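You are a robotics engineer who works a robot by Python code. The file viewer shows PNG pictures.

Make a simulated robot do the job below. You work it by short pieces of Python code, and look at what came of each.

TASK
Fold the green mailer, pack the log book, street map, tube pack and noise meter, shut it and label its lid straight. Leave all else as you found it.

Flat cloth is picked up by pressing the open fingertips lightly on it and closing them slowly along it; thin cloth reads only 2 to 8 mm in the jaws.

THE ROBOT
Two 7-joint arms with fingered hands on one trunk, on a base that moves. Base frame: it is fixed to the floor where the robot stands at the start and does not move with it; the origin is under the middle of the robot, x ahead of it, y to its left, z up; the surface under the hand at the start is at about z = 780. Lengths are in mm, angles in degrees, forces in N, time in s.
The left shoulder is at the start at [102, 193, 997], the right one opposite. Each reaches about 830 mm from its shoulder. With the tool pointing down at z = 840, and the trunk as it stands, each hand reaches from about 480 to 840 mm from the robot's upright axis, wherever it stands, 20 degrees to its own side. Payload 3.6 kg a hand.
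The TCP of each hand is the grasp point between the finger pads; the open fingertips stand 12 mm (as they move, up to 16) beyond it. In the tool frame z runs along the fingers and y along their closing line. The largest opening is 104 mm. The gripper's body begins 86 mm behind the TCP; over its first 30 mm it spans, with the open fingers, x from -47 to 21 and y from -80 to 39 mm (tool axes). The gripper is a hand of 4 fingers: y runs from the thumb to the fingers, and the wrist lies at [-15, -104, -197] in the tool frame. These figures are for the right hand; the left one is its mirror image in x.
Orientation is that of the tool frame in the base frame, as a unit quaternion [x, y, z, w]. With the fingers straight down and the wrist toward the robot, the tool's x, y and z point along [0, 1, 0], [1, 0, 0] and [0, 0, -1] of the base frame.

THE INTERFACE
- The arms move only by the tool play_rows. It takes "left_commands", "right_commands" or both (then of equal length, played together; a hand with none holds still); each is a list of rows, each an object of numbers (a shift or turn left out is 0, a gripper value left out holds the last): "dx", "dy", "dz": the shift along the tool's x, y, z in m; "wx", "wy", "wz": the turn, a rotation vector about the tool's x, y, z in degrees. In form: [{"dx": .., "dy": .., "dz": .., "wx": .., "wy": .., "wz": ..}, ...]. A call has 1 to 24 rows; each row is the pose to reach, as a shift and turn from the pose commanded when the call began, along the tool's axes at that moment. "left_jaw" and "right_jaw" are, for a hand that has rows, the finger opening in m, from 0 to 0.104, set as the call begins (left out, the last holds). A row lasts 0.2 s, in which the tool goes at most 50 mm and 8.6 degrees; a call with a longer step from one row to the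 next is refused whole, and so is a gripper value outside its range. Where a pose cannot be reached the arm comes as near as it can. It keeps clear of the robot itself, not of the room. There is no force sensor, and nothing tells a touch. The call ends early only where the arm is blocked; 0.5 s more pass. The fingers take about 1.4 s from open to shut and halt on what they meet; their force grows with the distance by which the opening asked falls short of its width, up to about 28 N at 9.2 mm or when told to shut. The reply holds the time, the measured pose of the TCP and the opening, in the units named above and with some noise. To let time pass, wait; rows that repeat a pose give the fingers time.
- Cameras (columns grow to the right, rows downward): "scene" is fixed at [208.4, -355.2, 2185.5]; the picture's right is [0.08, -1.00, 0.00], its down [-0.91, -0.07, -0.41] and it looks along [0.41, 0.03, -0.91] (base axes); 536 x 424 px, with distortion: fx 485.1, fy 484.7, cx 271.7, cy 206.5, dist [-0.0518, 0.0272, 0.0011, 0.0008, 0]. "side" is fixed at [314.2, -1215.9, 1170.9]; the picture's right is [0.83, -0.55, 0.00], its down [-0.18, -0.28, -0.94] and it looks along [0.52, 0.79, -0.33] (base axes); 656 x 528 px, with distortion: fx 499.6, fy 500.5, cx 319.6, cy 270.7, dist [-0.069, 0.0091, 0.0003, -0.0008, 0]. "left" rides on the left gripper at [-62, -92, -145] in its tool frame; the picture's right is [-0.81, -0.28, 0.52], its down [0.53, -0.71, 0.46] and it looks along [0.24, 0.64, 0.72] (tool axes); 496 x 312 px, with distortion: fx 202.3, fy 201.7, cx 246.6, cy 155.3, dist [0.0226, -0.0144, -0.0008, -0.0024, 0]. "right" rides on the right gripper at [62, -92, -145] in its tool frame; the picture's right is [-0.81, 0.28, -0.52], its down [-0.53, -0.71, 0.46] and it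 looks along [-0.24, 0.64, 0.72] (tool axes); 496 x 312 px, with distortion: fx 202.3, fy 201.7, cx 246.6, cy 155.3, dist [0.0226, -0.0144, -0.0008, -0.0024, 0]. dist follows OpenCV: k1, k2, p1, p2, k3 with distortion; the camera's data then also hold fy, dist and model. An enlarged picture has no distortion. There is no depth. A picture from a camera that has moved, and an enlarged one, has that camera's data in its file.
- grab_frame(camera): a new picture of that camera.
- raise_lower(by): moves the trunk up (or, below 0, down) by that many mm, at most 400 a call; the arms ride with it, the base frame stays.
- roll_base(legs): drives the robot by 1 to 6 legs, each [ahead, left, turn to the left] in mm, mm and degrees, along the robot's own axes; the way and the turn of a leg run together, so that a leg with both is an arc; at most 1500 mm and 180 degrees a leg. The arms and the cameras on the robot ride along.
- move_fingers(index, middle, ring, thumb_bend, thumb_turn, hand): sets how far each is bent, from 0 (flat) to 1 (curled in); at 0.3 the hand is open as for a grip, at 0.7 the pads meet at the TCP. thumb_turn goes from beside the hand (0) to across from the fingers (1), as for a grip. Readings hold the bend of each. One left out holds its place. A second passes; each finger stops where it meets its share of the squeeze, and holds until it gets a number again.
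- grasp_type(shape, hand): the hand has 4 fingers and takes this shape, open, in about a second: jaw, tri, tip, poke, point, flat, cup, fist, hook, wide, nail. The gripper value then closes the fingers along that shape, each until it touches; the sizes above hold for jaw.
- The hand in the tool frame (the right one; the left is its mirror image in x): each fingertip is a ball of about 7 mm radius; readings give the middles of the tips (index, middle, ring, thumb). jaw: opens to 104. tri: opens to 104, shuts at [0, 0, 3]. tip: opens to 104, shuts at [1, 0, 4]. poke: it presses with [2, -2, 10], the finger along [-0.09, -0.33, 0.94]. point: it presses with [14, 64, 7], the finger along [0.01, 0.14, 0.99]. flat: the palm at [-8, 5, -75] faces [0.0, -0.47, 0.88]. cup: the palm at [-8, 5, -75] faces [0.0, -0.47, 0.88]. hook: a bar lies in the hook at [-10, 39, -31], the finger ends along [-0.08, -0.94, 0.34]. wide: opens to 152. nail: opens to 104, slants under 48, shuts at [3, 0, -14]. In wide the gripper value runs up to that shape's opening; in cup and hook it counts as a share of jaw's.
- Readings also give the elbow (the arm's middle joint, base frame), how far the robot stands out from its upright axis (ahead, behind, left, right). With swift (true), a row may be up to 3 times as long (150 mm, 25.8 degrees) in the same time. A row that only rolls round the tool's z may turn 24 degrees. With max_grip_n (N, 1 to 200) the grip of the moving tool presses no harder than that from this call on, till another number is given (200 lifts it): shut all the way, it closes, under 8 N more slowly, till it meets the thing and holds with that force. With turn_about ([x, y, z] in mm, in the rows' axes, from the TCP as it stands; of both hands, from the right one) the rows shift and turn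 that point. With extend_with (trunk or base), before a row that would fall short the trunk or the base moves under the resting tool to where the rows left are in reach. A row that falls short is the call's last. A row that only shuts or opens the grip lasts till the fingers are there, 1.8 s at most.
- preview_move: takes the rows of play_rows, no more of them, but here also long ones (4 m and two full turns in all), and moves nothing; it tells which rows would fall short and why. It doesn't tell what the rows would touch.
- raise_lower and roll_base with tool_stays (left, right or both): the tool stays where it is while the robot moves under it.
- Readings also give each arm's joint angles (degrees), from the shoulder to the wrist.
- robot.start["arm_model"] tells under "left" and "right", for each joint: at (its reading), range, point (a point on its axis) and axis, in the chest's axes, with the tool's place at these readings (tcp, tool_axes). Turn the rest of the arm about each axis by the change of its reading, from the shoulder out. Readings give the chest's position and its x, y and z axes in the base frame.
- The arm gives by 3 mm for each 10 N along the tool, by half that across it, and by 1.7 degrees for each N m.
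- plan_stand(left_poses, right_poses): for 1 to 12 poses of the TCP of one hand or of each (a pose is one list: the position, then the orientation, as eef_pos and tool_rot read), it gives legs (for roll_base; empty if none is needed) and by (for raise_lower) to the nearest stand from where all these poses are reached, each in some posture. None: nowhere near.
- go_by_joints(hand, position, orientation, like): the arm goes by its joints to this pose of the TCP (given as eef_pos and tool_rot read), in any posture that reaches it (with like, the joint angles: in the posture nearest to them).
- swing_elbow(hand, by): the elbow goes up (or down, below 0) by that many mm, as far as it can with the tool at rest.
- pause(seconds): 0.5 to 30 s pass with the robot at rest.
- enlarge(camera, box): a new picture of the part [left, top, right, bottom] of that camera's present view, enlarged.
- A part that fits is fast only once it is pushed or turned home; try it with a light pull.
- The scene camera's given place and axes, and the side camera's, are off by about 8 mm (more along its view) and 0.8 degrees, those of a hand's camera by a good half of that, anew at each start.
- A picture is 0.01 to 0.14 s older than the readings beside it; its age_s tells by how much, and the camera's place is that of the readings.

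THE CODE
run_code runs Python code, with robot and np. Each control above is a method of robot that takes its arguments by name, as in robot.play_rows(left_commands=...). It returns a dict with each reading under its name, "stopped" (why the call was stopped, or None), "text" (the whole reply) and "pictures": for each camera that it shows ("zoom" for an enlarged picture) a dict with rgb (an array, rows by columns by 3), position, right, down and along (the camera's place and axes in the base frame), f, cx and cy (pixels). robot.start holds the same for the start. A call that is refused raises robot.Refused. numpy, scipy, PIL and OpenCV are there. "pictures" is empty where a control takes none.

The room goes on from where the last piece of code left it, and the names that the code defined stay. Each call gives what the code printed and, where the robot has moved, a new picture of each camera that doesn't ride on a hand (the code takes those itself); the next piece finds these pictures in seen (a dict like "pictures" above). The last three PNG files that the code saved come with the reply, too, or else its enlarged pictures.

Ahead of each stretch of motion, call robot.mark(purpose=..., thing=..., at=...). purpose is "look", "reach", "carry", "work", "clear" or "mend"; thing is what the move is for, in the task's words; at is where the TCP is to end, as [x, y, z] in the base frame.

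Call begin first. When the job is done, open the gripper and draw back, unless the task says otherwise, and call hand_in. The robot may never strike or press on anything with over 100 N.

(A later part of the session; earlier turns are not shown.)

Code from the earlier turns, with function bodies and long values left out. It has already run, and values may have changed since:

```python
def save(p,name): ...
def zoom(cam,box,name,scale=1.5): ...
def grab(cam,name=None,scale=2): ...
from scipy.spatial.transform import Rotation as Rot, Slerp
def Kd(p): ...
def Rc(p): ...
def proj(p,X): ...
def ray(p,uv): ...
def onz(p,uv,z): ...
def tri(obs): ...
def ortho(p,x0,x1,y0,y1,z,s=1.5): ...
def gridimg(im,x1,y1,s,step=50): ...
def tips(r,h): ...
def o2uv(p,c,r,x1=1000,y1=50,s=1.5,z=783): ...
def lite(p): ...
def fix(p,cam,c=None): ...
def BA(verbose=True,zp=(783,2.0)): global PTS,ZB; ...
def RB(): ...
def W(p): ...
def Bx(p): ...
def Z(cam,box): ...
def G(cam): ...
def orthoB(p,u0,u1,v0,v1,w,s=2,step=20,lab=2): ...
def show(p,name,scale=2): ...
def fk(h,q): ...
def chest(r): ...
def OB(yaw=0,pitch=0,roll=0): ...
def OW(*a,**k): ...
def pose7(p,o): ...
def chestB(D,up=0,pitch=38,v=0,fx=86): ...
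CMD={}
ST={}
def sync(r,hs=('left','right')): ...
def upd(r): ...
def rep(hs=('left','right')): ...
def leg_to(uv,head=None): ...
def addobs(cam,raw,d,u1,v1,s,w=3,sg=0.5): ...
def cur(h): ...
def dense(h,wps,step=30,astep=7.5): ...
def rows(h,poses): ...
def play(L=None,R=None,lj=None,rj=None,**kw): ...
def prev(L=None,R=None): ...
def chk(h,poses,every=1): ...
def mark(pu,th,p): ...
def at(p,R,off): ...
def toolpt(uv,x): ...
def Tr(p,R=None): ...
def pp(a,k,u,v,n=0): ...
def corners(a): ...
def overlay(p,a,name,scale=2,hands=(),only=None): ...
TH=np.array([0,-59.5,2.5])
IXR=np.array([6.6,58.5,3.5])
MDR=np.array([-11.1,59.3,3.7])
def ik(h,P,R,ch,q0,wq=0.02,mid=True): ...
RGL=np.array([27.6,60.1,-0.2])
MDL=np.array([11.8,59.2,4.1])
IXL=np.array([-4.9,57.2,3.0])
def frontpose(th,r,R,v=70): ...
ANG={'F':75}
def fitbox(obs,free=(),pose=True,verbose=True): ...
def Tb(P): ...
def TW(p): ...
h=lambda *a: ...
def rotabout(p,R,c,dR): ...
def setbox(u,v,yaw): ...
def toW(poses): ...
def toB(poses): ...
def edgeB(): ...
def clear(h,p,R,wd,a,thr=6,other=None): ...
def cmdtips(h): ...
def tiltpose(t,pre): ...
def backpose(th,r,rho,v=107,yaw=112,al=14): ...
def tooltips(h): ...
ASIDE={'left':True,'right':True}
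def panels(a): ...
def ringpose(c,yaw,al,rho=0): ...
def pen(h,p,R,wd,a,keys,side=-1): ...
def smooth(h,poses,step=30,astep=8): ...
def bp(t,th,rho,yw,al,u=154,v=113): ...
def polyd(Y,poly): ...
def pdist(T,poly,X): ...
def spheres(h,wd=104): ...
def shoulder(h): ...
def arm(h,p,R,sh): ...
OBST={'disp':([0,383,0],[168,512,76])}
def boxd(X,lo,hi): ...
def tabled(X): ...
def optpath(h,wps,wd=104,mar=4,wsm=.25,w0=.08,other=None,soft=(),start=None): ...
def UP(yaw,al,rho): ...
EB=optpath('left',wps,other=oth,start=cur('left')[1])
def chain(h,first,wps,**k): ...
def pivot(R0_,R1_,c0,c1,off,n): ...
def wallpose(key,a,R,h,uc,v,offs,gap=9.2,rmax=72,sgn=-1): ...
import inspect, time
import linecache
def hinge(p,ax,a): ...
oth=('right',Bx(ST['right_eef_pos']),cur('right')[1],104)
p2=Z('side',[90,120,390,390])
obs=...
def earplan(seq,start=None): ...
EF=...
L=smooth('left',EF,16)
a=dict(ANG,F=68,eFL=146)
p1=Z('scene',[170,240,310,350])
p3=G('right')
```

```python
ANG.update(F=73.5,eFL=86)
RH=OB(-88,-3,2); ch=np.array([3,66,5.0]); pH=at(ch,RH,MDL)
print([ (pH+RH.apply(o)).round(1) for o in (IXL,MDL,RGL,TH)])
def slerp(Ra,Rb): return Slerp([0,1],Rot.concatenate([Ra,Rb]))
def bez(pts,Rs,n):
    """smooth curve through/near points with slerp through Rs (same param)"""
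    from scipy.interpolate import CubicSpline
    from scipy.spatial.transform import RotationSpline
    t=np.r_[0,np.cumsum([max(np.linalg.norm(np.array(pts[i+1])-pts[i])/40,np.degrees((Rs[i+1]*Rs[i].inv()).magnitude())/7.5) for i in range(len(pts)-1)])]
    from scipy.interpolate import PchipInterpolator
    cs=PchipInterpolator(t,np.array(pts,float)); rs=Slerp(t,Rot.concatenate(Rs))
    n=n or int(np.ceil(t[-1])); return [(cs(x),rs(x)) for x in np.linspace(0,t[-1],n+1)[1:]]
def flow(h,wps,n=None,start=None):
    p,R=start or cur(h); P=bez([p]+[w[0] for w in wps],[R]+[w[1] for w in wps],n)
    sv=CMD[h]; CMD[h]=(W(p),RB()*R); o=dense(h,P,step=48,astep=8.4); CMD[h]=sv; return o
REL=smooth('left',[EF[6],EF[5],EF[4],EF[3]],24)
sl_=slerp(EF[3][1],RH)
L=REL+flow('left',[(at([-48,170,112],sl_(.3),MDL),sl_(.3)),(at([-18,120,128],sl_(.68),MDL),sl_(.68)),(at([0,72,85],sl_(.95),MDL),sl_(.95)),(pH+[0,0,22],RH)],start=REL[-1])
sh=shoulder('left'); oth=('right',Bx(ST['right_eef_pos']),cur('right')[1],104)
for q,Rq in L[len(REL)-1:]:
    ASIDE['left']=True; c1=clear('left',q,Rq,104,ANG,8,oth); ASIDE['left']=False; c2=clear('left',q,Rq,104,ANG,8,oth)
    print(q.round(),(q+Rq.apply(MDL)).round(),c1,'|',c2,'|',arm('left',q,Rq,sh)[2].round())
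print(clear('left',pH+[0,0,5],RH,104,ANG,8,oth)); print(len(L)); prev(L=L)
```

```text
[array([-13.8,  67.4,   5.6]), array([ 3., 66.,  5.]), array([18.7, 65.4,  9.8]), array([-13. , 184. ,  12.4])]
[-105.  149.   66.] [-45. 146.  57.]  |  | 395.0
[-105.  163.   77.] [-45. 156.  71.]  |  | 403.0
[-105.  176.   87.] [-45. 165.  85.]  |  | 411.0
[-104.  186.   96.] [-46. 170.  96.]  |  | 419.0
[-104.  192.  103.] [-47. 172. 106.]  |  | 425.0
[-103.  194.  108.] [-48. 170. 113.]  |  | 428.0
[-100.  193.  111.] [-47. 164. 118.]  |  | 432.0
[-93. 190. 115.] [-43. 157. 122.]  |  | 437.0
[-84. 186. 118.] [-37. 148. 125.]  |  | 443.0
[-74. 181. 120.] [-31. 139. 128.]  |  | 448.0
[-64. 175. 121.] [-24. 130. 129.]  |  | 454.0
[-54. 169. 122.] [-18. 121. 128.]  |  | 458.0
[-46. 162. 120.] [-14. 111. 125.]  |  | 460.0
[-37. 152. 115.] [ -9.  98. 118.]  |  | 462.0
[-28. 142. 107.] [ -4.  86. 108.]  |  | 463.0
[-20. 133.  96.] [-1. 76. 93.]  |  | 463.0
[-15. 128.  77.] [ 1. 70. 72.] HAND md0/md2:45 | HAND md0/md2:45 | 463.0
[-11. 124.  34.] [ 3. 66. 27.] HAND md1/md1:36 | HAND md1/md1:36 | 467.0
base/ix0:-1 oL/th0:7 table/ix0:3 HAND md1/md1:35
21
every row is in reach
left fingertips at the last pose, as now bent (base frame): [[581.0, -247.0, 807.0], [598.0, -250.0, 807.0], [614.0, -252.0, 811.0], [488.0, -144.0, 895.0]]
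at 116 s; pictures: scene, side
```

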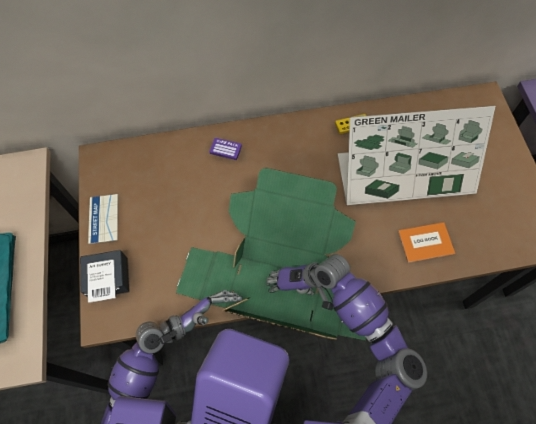

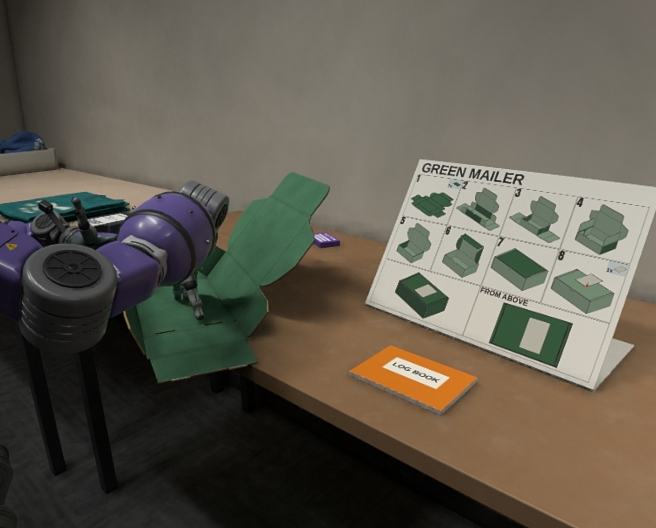

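```python
L2=L+[(pH+[0,0,9],RH),(pH+[0,0,3],RH),(pH,RH)]
mark('reach','green mailer base (hold)',pH)
r=play(L=L2,lj=104); rep()
p1=Z('scene',[150,190,390,380]); overlay(p1,ANG,'a.png',hands=('left',))
p3=G('right'); overlay(p3,ANG,'c.png',hands=('left',),only=['base','F','eFL','eBL'])
p4=G('left'); overlay(p4,ANG,'d.png',hands=('left',),only=['base','F','eFL','eBL','B'])
```

```text
left tcp [ -9.9 123.7  14.7] err [ 1.1 -0.8  2.9] rot err [-1.3 -0.7 -0. ] w 94.9 jaw q [ 78.  26. -37.  88.  76. -91. -57.] el [-264.  321.  128.]
   tips [[-13.6, 64.5, 9.1], [3.4, 65.0, 10.5], [20.1, 66.4, 14.7], [-11.7, 181.9, 15.5]]
right tcp [ 12.4 -46.   15.1] err [2.4 1.4 5.2] rot err [ 1.4 -0.2 -0.2] w 102.7 jaw q [ 87.  39. -55.  94.  86. -74. -46.] el [-164. -352.  171.]
   tips [[-0.6, 10.3, 10.4], [16.8, 14.0, 10.9], [32.7, 16.3, 14.7], [19.8, -104.1, 14.6]]
t 121.4 base [71.1, -266.1, -0.6] chest [-453.4  -25.   323.2]
at 123 s; pictures: scene, side, a.png, c.png, d.png
```

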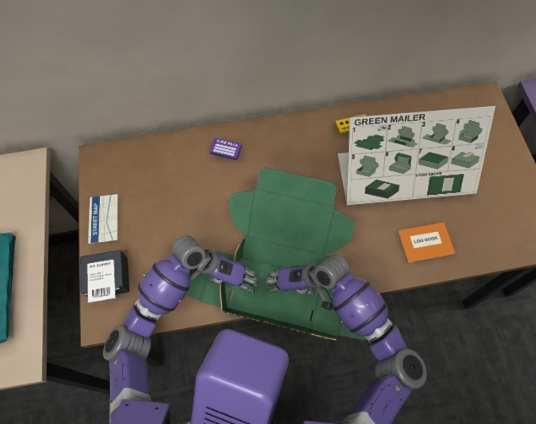

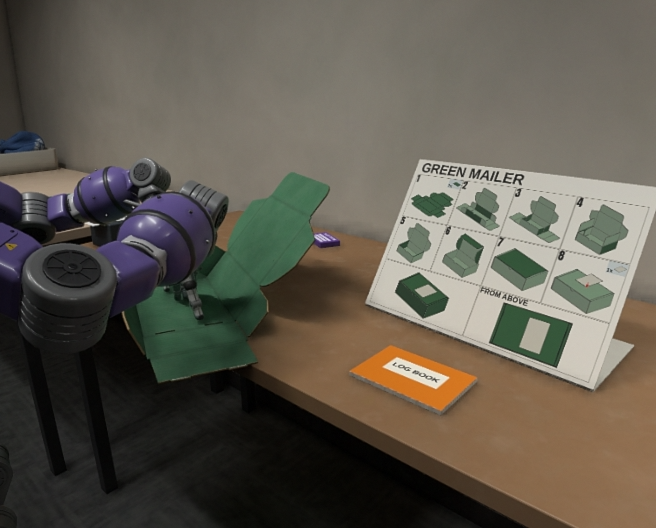

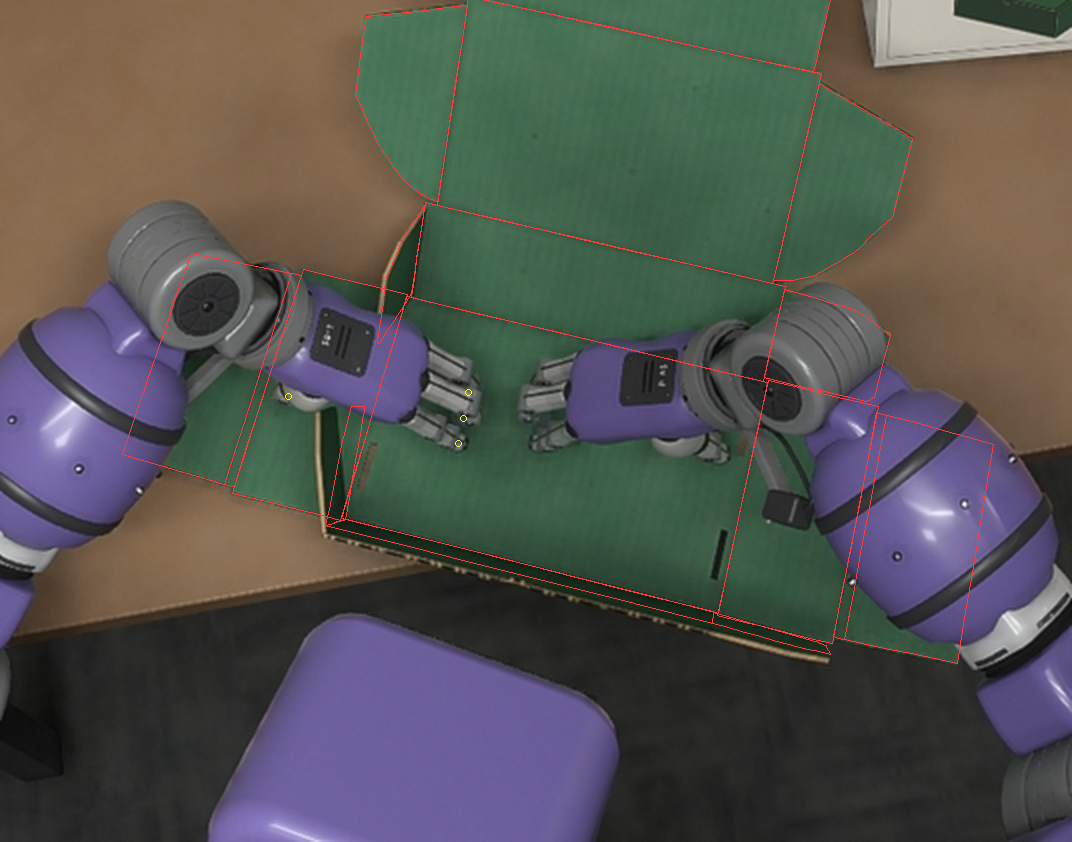

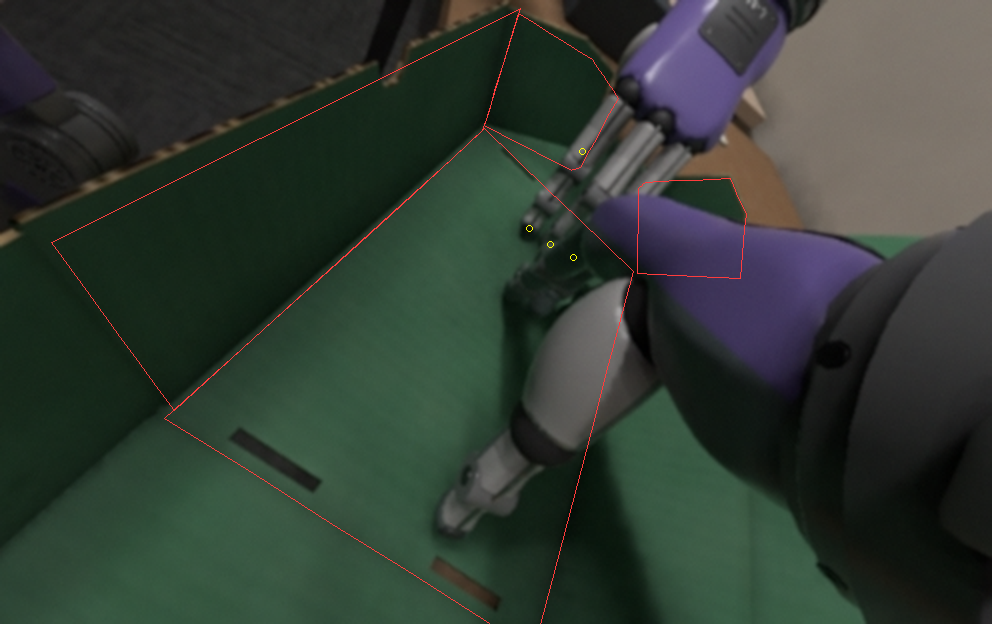

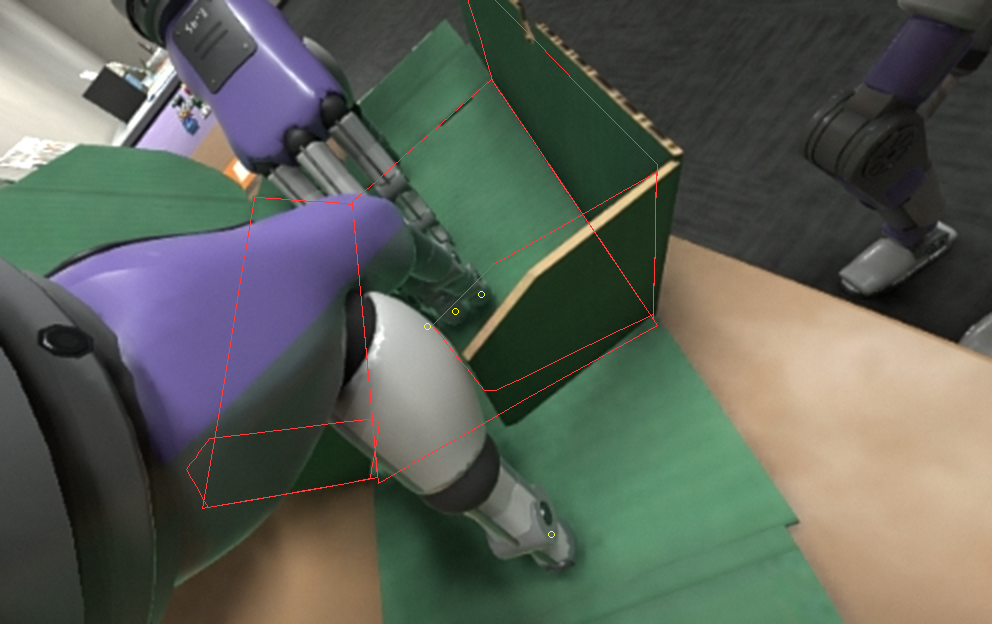

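```python
fitbox([(p1,h(326,536),'F',-155,123.3,0),(p1,h(828,661),'eFR',-137,-197.4,0),(p4,h(468,358),'eFL',-137,197.4,0),(p4,h(532,272),'eFL',-149,173,0),(p4,h(680,153),'F',-155,123.3,0),(p4,h(512,425),'eFL',-84,197,0),(p3,h(20,228),'F',-155,-123.3,0)],['F','eFL'],pose=False)
print(clear('left',Bx(ST['left_eef_pos']),cur('left')[1],104,ANG,12))
p5=Z('left',[180,100,340,260]); show(p5,'d.png')
r=ST; print({k:v for k,v in ST.items() if 'left' in k and 'pic' not in k})
```

```text
box in table frame [-38.1 -40.5   0. ] yaw -24.37 {'F': 68.7, 'tilt': 0.0, 'B': 49.7, 'lid': -0.8, 'oL': 0.0, 'eBL': 86.4, 'rx': 0.0, 'ry': 0.0, 'dz': 0.0, 'eBR': 0.0, 'oR': 0.8, 'eFR': -1.9, 'eFL': 70.9} res mm [-2.  -0.1  0.2  0.9 -0.1 -0.2  0.5  1.   0.1  0.7 -1.6  0.8  0.7 -0.4]
base/ix0:-3 eFL/th2:9 oL/th0:5 table/ix0:1
{'left_eef_pos': [594.8, -190.4, 794.7], 'left_tool_rot': [0.998, -0.065, 0.024, -0.013], 'left_grip_width': 94.9, 'left_shape': 'jaw', 'left_bend': [0.3, 0.3, 0.3, 0.35, 0.97], 'left_fingertips': [[-5.9, 59.2, 3.6], [11.1, 59.2, 3.0], [28.1, 58.3, -0.4], [0.2, -58.2, 0.9]], 'left_joint angles': [78.4, 26.2, -36.6, 88.4, 76.2, -91.3, -57.3], 'left_elbow': [376.3, 45.9, 907.9], 'trunk travel left (down, up)': [-324.0, 212.0], "left joints allow a turn about the tool's z of": [130.0, -170.0]}
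at 125 s; pictures: d.png
```

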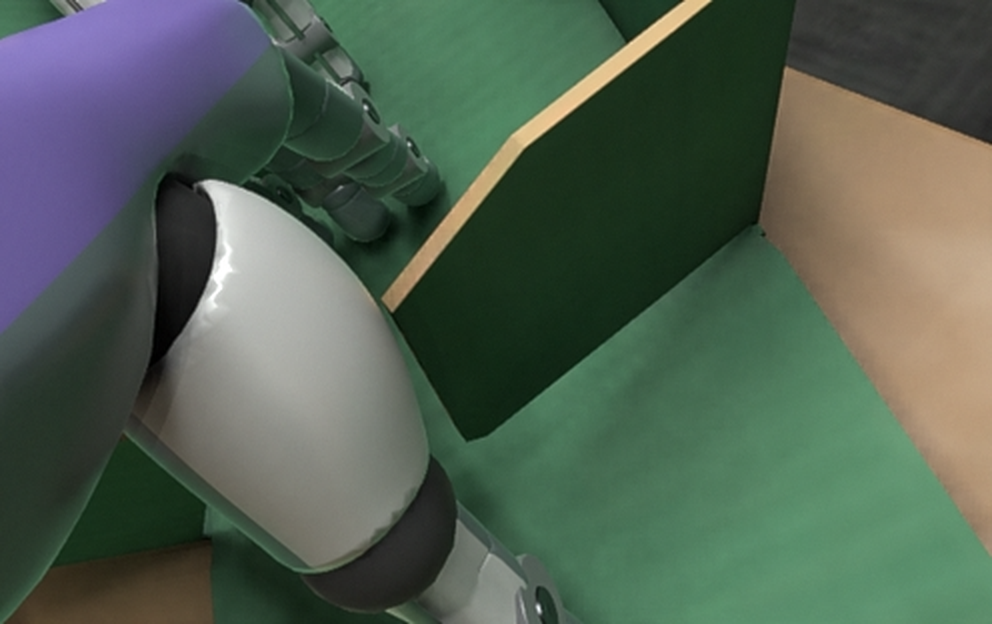

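```python
for q,Rq in EB: print(q.round(),Rq.apply([0,0,1]).round(2),Rq.apply([0,1,0]).round(2),(q+Rq.apply(MDL)).round())
s=''.join(linecache.getlines('code53')); print(s[s.find('return out\n',s.find('def optpath')):])
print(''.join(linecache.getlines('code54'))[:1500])
print(shoulder('right'),shoulder('left'), edgeB())
print(Bx(TW([170,-318,0])),Bx(TW([170,-740,0])),Bx(TW([33,-530,0])))
```

```text
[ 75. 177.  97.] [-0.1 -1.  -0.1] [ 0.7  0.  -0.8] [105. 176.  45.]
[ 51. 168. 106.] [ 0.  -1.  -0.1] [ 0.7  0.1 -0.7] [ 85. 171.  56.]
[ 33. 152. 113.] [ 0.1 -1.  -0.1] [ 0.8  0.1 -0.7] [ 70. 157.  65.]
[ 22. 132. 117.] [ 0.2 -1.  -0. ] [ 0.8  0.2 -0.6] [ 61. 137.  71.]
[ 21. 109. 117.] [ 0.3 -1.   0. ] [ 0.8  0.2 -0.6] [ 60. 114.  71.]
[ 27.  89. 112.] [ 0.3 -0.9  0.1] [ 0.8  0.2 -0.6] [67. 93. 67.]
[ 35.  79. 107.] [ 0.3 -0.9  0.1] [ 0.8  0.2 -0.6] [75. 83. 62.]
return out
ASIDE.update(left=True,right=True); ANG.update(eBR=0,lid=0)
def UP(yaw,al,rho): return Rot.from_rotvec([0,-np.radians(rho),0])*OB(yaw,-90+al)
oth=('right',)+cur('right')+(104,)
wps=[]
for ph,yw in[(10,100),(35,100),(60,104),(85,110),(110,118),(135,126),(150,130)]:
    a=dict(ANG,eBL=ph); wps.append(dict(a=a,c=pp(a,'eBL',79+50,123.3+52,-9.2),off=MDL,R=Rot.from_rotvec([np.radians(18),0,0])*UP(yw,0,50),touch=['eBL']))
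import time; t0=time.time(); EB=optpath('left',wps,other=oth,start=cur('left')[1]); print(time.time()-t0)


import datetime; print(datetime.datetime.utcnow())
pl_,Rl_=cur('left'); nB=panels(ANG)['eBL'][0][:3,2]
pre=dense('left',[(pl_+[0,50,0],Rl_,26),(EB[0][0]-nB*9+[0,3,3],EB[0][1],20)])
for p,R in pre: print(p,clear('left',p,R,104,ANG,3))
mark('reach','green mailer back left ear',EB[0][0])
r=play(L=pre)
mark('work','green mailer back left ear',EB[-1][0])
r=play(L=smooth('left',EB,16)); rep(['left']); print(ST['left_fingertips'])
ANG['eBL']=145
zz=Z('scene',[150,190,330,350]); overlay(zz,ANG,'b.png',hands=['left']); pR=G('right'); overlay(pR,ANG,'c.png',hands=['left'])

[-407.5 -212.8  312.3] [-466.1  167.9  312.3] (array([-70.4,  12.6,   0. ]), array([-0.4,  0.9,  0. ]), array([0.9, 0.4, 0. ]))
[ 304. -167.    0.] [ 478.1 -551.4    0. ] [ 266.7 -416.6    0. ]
at 125 s; pictures: none, as the robot has not moved
```

```python
OBST['board']=([165,-745,0],[395,-315,330]); OBST['book']=([-25,-610,0],[90,-450,12])
def mir(p,R): return np.array([p[0],-p[1],p[2]]), Rot.from_matrix(np.diag([1,-1,1.])@R.as_matrix()@np.diag([-1,1,1.]))
ASIDE.update(left=False,right=False); ANG.update(oR=0,eFR=0)
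othL=('left',Bx(ST['left_eef_pos']),cur('left')[1],104)
def HS(down=0,sup=0,yaw=0):
    "right handshake: z=+v,y=+u; down: z tilts down; sup: palm turns up; yaw about w"
    R=Rot.from_matrix(np.array([[0,0,1],[1,0,0],[0,1,0]],float).T)
    return Rot.from_euler('z',yaw,degrees=True)*Rot.from_euler('y',sup,degrees=True)*Rot.from_euler('x',-down,degrees=True)*R
print(HS().as_matrix().round(2),HS(90).as_matrix().round(2),OB(0).as_matrix().round(2))
wps=[]
for ph,B,dn,yw in[(0,49.7,12,0),(25,54,16,0),(50,54,22,0),(75,52,28,-4),(100,48,30,-10),(122,45,30,-16),(136,44,28,-20),(148,44,26,-22)]:
    a=dict(ANG,eBR=ph,B=B); wps.append(dict(a=a,c=pp(a,'eBR',79+54,-123.3-54,-9.2),off=IXR,R=HS(dn,35,yw),touch=['eBR']))
t0=time.time(); EBR=optpath('right',wps,other=othL,w0=.1); print(time.time()-t0)
chk('right',EBR,2)
```

```text
[[0. 1. 0.]
 [0. 0. 1.]
 [1. 0. 0.]] [[ 0.  1.  0.]
 [ 1.  0.  0.]
 [ 0.  0. -1.]] [[ 0.  1.  0.]
 [ 1.  0.  0.]
 [ 0.  0. -1.]]
0 [  75. -191.   71.] z [-0.3  0.9 -0.2] y [ 0.7  0.1 -0.6] wr [  52. -395.  159.] D 517 q6 79 disp 737 eBR/ix1:-1
1 [  51. -186.   87.] z [-0.3  0.9 -0.2] y [ 0.8  0.1 -0.6] wr [  14. -384.  183.] D 473 q6 75 disp 734 eBR/ix0:0
2 [  33. -171.   98.] z [-0.2  0.9 -0.3] y [ 0.8  0.  -0.6] wr [ -14. -363.  203.] D 435 q6 73 disp 723 eBR/ix0:0
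3 [  23. -149.  107.] z [-0.2  0.9 -0.3] y [ 0.8 -0.  -0.6] wr [ -32. -334.  219.] D 405 q6 71 disp 705 eBR/ix0:0
4 [  24. -123.  110.] z [-0.1  0.9 -0.3] y [ 0.8 -0.1 -0.6] wr [ -41. -302.  227.] D 387 q6 69 disp 682 eBR/ix0:0
5 [ 31. -99. 107.] z [-0.1  0.9 -0.3] y [ 0.8 -0.1 -0.6] wr [ -43. -273.  226.] D 379 q6 67 disp 660 eBR/ix0:0
6 [ 37. -86. 102.] z [-0.1  0.9 -0.4] y [ 0.8 -0.2 -0.6] wr [ -44. -256.  222.] D 377 q6 66 disp 646 eBR/ix0:0
7 [ 43. -76.  96.] z [-0.   0.9 -0.4] y [ 0.8 -0.2 -0.6] wr [ -42. -244.  216.] D 378 q6 64 disp 636 eBR/ix0:0
5.795874834060669
0 [  75. -191.   71.] e 0.0 [ 77.  59. -48.  73. 126. -63.  40.] el [-231. -445.  197.] wr [  52. -395.  159.]
2 [  33. -171.   98.] e 0.0 [ 72.  72. -47.  99. 118. -47.  57.] el [-275. -485.  233.] wr [ -14. -363.  204.]
4 [  24. -123.  110.] e 0.0 [ 75.  71. -49. 111.  95. -42.  84.] el [-267. -482.  234.] wr [ -41. -302.  227.]
6 [ 37. -86. 102.] e 0.0 [ 76.  64. -50. 114.  77. -44. 102.] el [-247. -462.  210.] wr [ -44. -256.  222.]
7 [ 43. -76.  96.] e 0.0 [ 75.  62. -50. 113.  72. -45. 106.] el [-241. -454.  201.] wr [ -43. -244.  217.]
at 125 s; pictures: none, as the robot has not moved
```

```python
p0,R0_=cur('right'); nB=panels(ANG)['eBR'][0][:3,2]; sl_=slerp(R0_,EBR[0][1]); c0=p0+R0_.apply(IXR); cE=EBR[0][0]+EBR[0][1].apply(IXR); print(c0,cE,nB,np.degrees((R0_*EBR[0][1].inv()).magnitude()))
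wp=[(at(c0+[0,-4,30],sl_(.03),IXR),sl_(.03)),(at([30,-75,105],sl_(.3),IXR),sl_(.3)),(at([72,-185,112],sl_(.62),IXR),sl_(.62)),(at([118,-226,62],sl_(.88),IXR),sl_(.88)),(at(cE-nB*8+[0,-30,3],sl_(1),IXR),sl_(1)),(EBR[0][0]-nB*6,EBR[0][1])]
Rp=flow('right',wp); sh=shoulder('right')
def report(h,P,a,wd=104,thr=8,oth=None,off=None):
    sh=shoulder(h); off=off if off is not None else (MDR if h=='right' else MDL)
    for i,(q,Rq) in enumerate(P):
        aa=a[i] if isinstance(a,list) else a; w_=wd[i] if isinstance(wd,(list,np.ndarray)) else wd
        wr,el,D,q6,ball=arm(h,q,Rq,sh)
        print(i,q.round(),(q+Rq.apply(off)).round(),'D',int(D),'q6',int(q6),'ballT',int(tabled(np.array([ball]))[0]-72),clear(h,q,Rq,w_,aa,thr,oth))
report('right',Rp,ANG,oth=othL,off=IXR); prev(R=Rp)
```

```text
[-3.8  9.5  3.1] [ 120.9 -177.3   36.9] [-0.8  0.   0.6] 136.77884352741256
0 [  7. -54.  44.] [-3.  4. 39.] D 451 q6 90 ballT 141 HAND md1/md2:44
1 [  8. -66.  63.] [ 3. -7. 60.] D 455 q6 92 ballT 154 
2 [  9. -82.  79.] [  9. -23.  77.] D 460 q6 93 ballT 164 
3 [ 11. -99.  91.] [ 16. -40.  90.] D 466 q6 94 ballT 172 
4 [  13. -117.  100.] [ 24. -59. 100.] D 473 q6 94 ballT 177 
5 [  15. -134.  106.] [ 31. -77. 105.] D 480 q6 95 ballT 180 
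6 [  17. -151.  110.] [ 38. -95. 109.] D 487 q6 96 ballT 181 
7 [  19. -169.  114.] [  45. -116.  112.] D 495 q6 96 ballT 183 
8 [  21. -187.  117.] [  51. -136.  114.] D 503 q6 97 ballT 185 
9 [  24. -203.  119.] [  58. -156.  115.] D 510 q6 98 ballT 186 
10 [  27. -217.  121.] [  65. -172.  114.] D 517 q6 98 ballT 187 
11 [  31. -226.  121.] [  72. -185.  112.] D 522 q6 98 ballT 187 
12 [  37. -233.  119.] [  81. -195.  107.] D 528 q6 97 ballT 184 
13 [  45. -239.  113.] [  91. -205.   97.] D 535 q6 96 ballT 178 
14 [  54. -244.  104.] [ 102. -214.   86.] D 542 q6 94 ballT 171 
15 [  63. -247.   95.] [ 111. -221.   73.] D 548 q6 93 ballT 164 
16 [  70. -248.   87.] [ 118. -226.   61.] D 549 q6 91 ballT 159 
17 [  76. -241.   77.] [ 124. -223.   48.] D 547 q6 87 ballT 153 
18 [  81. -225.   69.] [ 127. -211.   36.] D 538 q6 83 ballT 147 table/rg0:3
19 [  79. -191.   67.] [ 126. -177.   33.] D 522 q6 79 ballT 138 eBR/ix1:4 table/rg0:-0
every row is in reach
right fingertips at the last pose, as now bent (base frame): [[678.0, -510.0, 813.0], [669.0, -514.0, 799.0], [659.0, -520.0, 787.0], [586.0, -515.0, 884.0]]
at 127 s; pictures: scene, side
```

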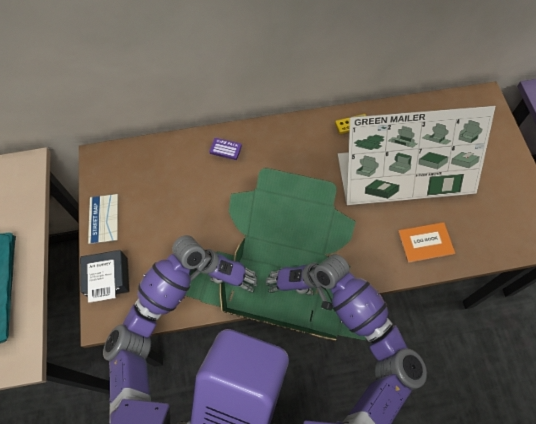

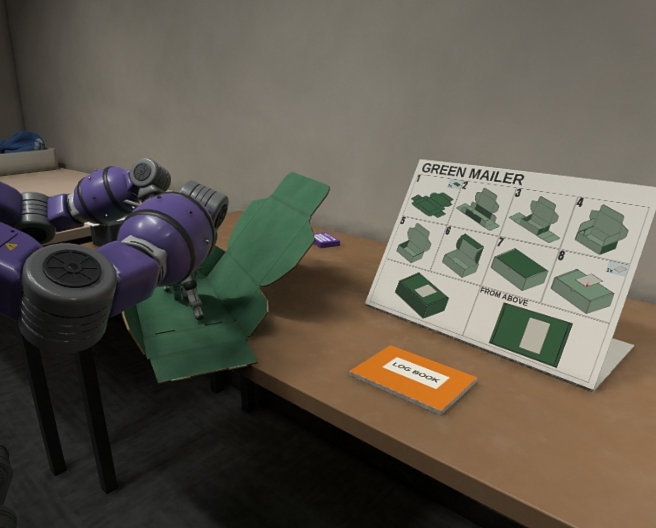

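```python
wps=[]
for (ph,B),q in zip([(0,49.7),(25,54),(50,54),(75,52),(100,48),(122,45),(136,44),(148,44)],EBR):
    a=dict(ANG,eBR=ph,B=B); wps.append((at(pp(a,'eBR',79+58,-123.3-53,-9.2),q[1],IXR),q[1]))
EBR=wps; cE=EBR[0][0]+EBR[0][1].apply(IXR)
wp=wp[:4]+[(at(cE-nB*7+[0,-32,3],sl_(1),IXR),sl_(1)),(EBR[0][0]-nB*4+[0,-6,1],EBR[0][1])]
Rp=flow('right',wp); report('right',Rp[-3:],ANG,oth=othL,off=IXR)
mark('reach','green mailer back-right ear',EBR[0][0])
r=play(R=Rp); rep(['right'])
p2=Z('side',[90,120,390,390]); overlay(p2,ANG,'b.png',hands=('right',))
p3=G('right'); overlay(p3,ANG,'c.png',hands=('right',))
p4=G('left'); overlay(p4,ANG,'d.png',hands=('right',),only=['base','F','eFL','eBR','B'])
```

```text
0 [  77. -243.   79.] [ 125. -224.   50.] D 548 q6 88 ballT 153 
1 [  82. -228.   73.] [ 129. -213.   40.] D 540 q6 84 ballT 148 table/rg0:7
2 [  80. -196.   72.] [ 127. -182.   38.] D 523 q6 80 ballT 142 eBR/ix0:3 table/rg0:5
right tcp [  80.  -196.1   69.6] err [-0.3  0.2 -2.5] rot err [-0.1 -0.1 -0.2] w 103.2 jaw q [ 76.  58. -44.  71. 124. -65.  40.] el [-228. -442.  191.]
   tips [[125.7, -183.3, 36.3], [116.3, -188.0, 22.5], [108.2, -197.0, 10.5], [35.5, -202.4, 107.1]]
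t 132.5 base [71.1, -266.2, -0.7] chest [-452.9  -24.7  322.7]
at 134 s; pictures: scene, side, b.png, c.png, d.png
```

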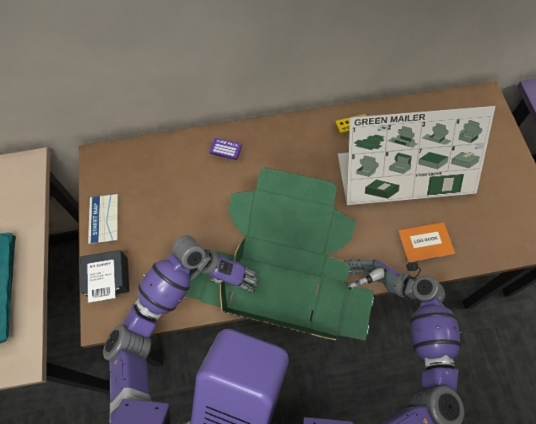

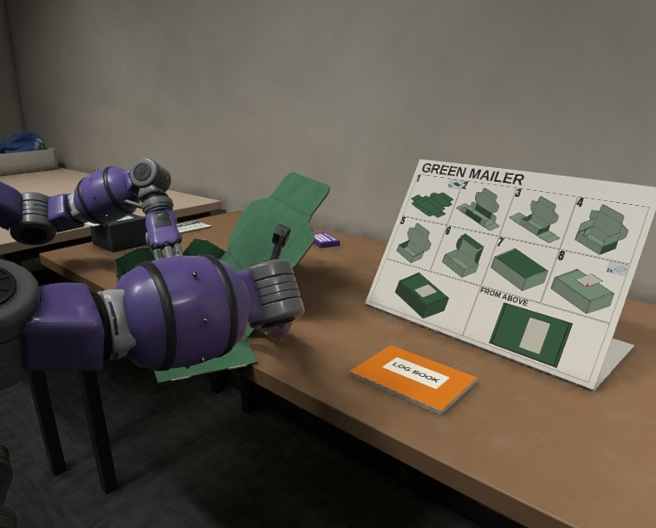

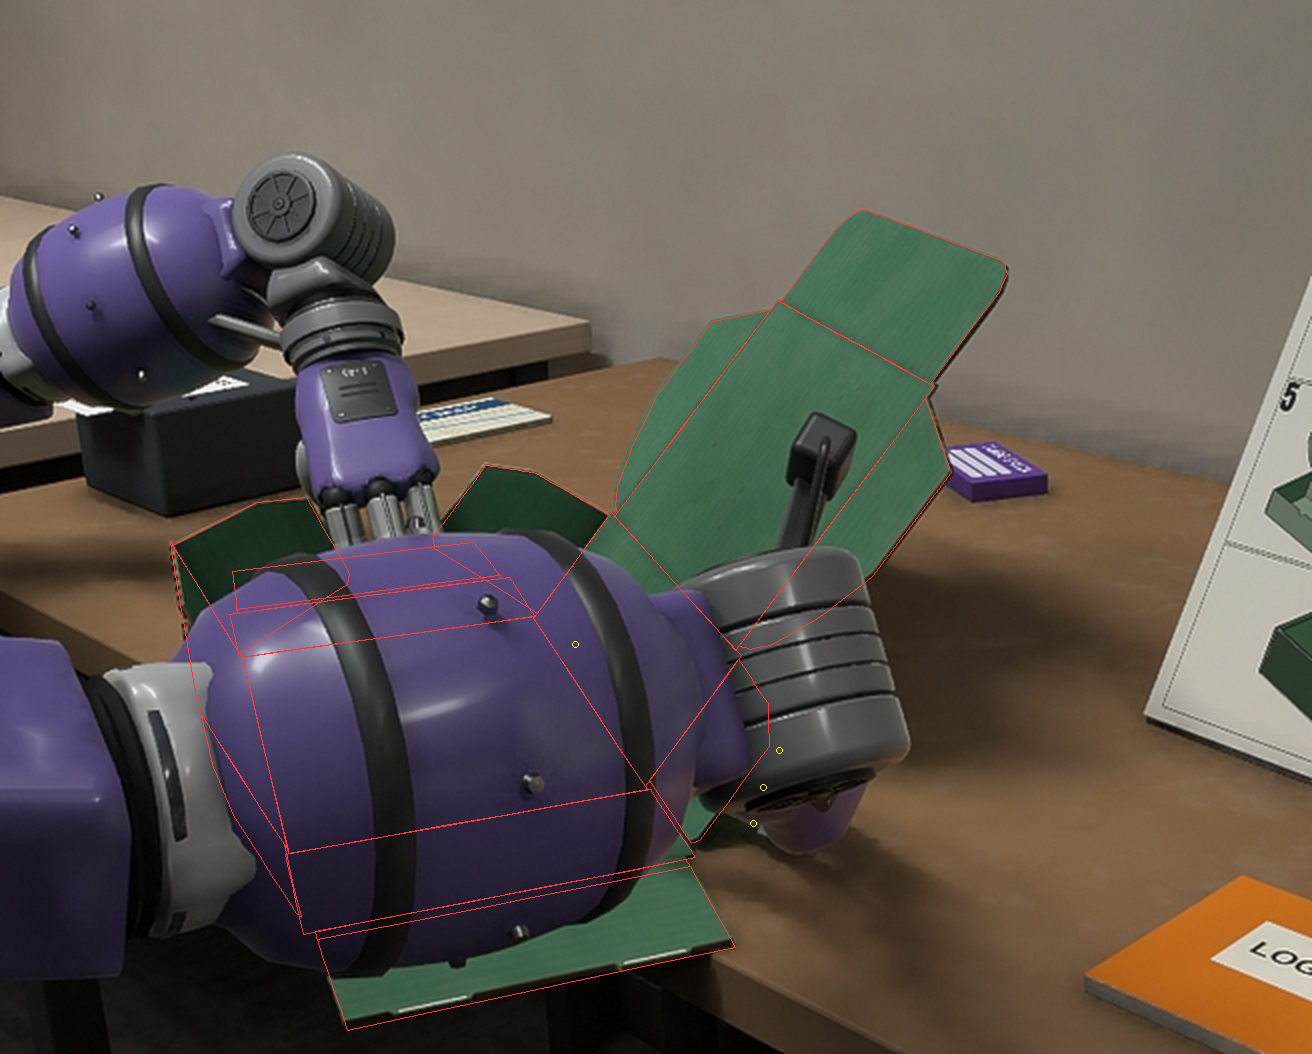

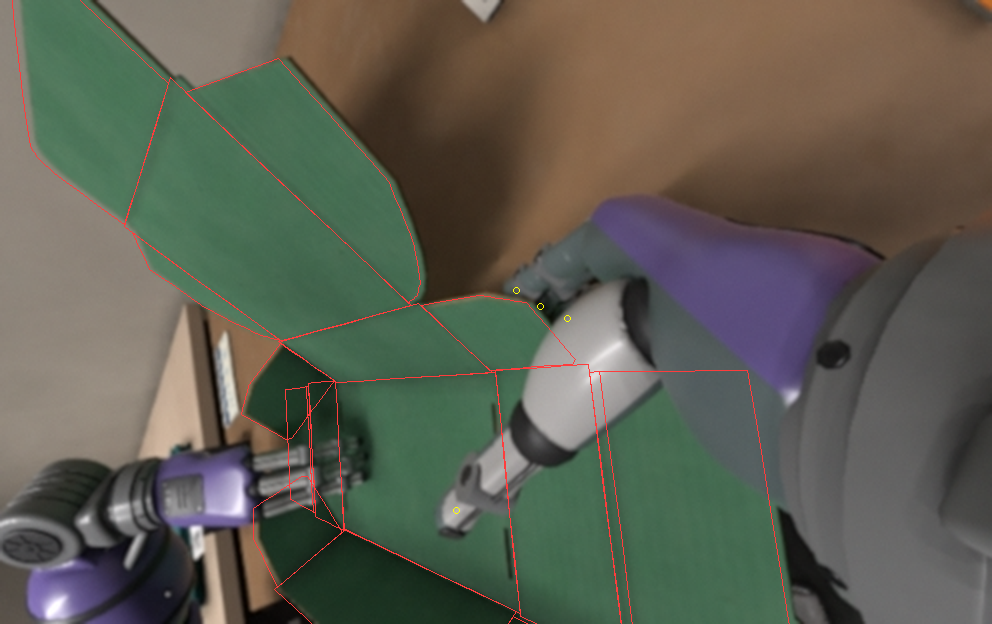

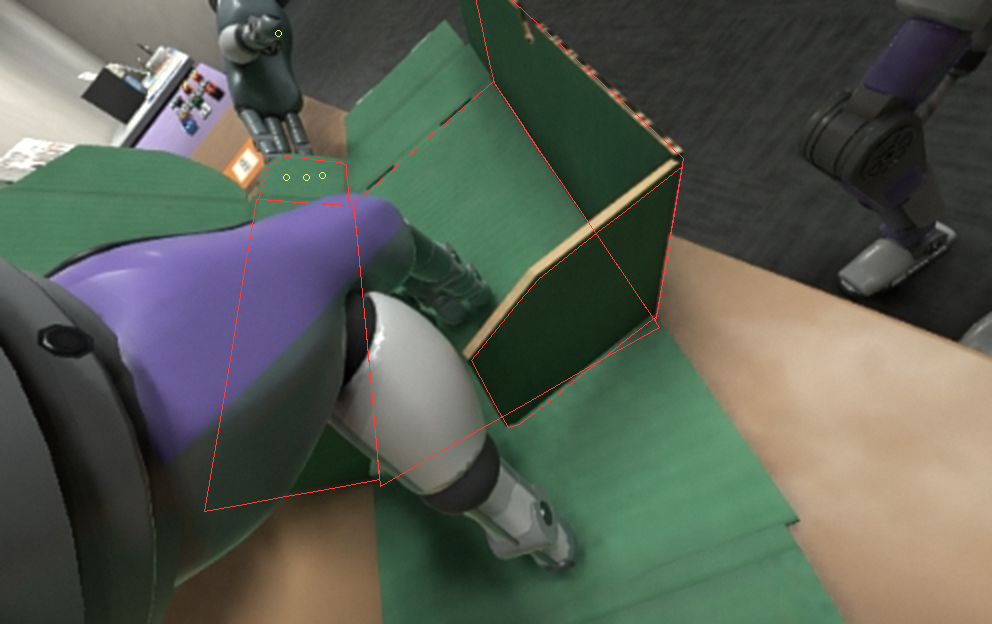

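```python
Rp=smooth('right',[(EBR[0][0]+[0,0,1],EBR[0][1])]+EBR[1:],17)
mark('work','green mailer back-right ear',EBR[-1][0])
r=play(R=Rp); rep(['right'])
a=dict(ANG,B=44,eBR=148)
p1=Z('scene',[230,190,390,350]); overlay(p1,a,'a.png',hands=('right',))
p3=G('right'); overlay(p3,a,'c.png',hands=('right',),only=['base','lid','dR','eBR','B'])
p4=G('left'); overlay(p4,a,'d.png',hands=('right',),only=['base','F','eFL','eBR','B'])
```

```text
right tcp [ 46.3 -75.4  98.1] err [ 0.4  1.5 -0.4] rot err [-0.1  0.2  0. ] w 101.7 jaw q [ 80.  63. -55. 113.  74. -42. 106.] el [-235. -456.  210.]
   tips [[95.2, -82.3, 67.7], [85.4, -86.9, 54.0], [75.6, -95.6, 43.1], [0.2, -61.8, 131.6]]
t 137.7 base [71.1, -266.2, -0.7] chest [-453.   -24.7  323. ]
at 139 s; pictures: scene, side, a.png, c.png, d.png
```

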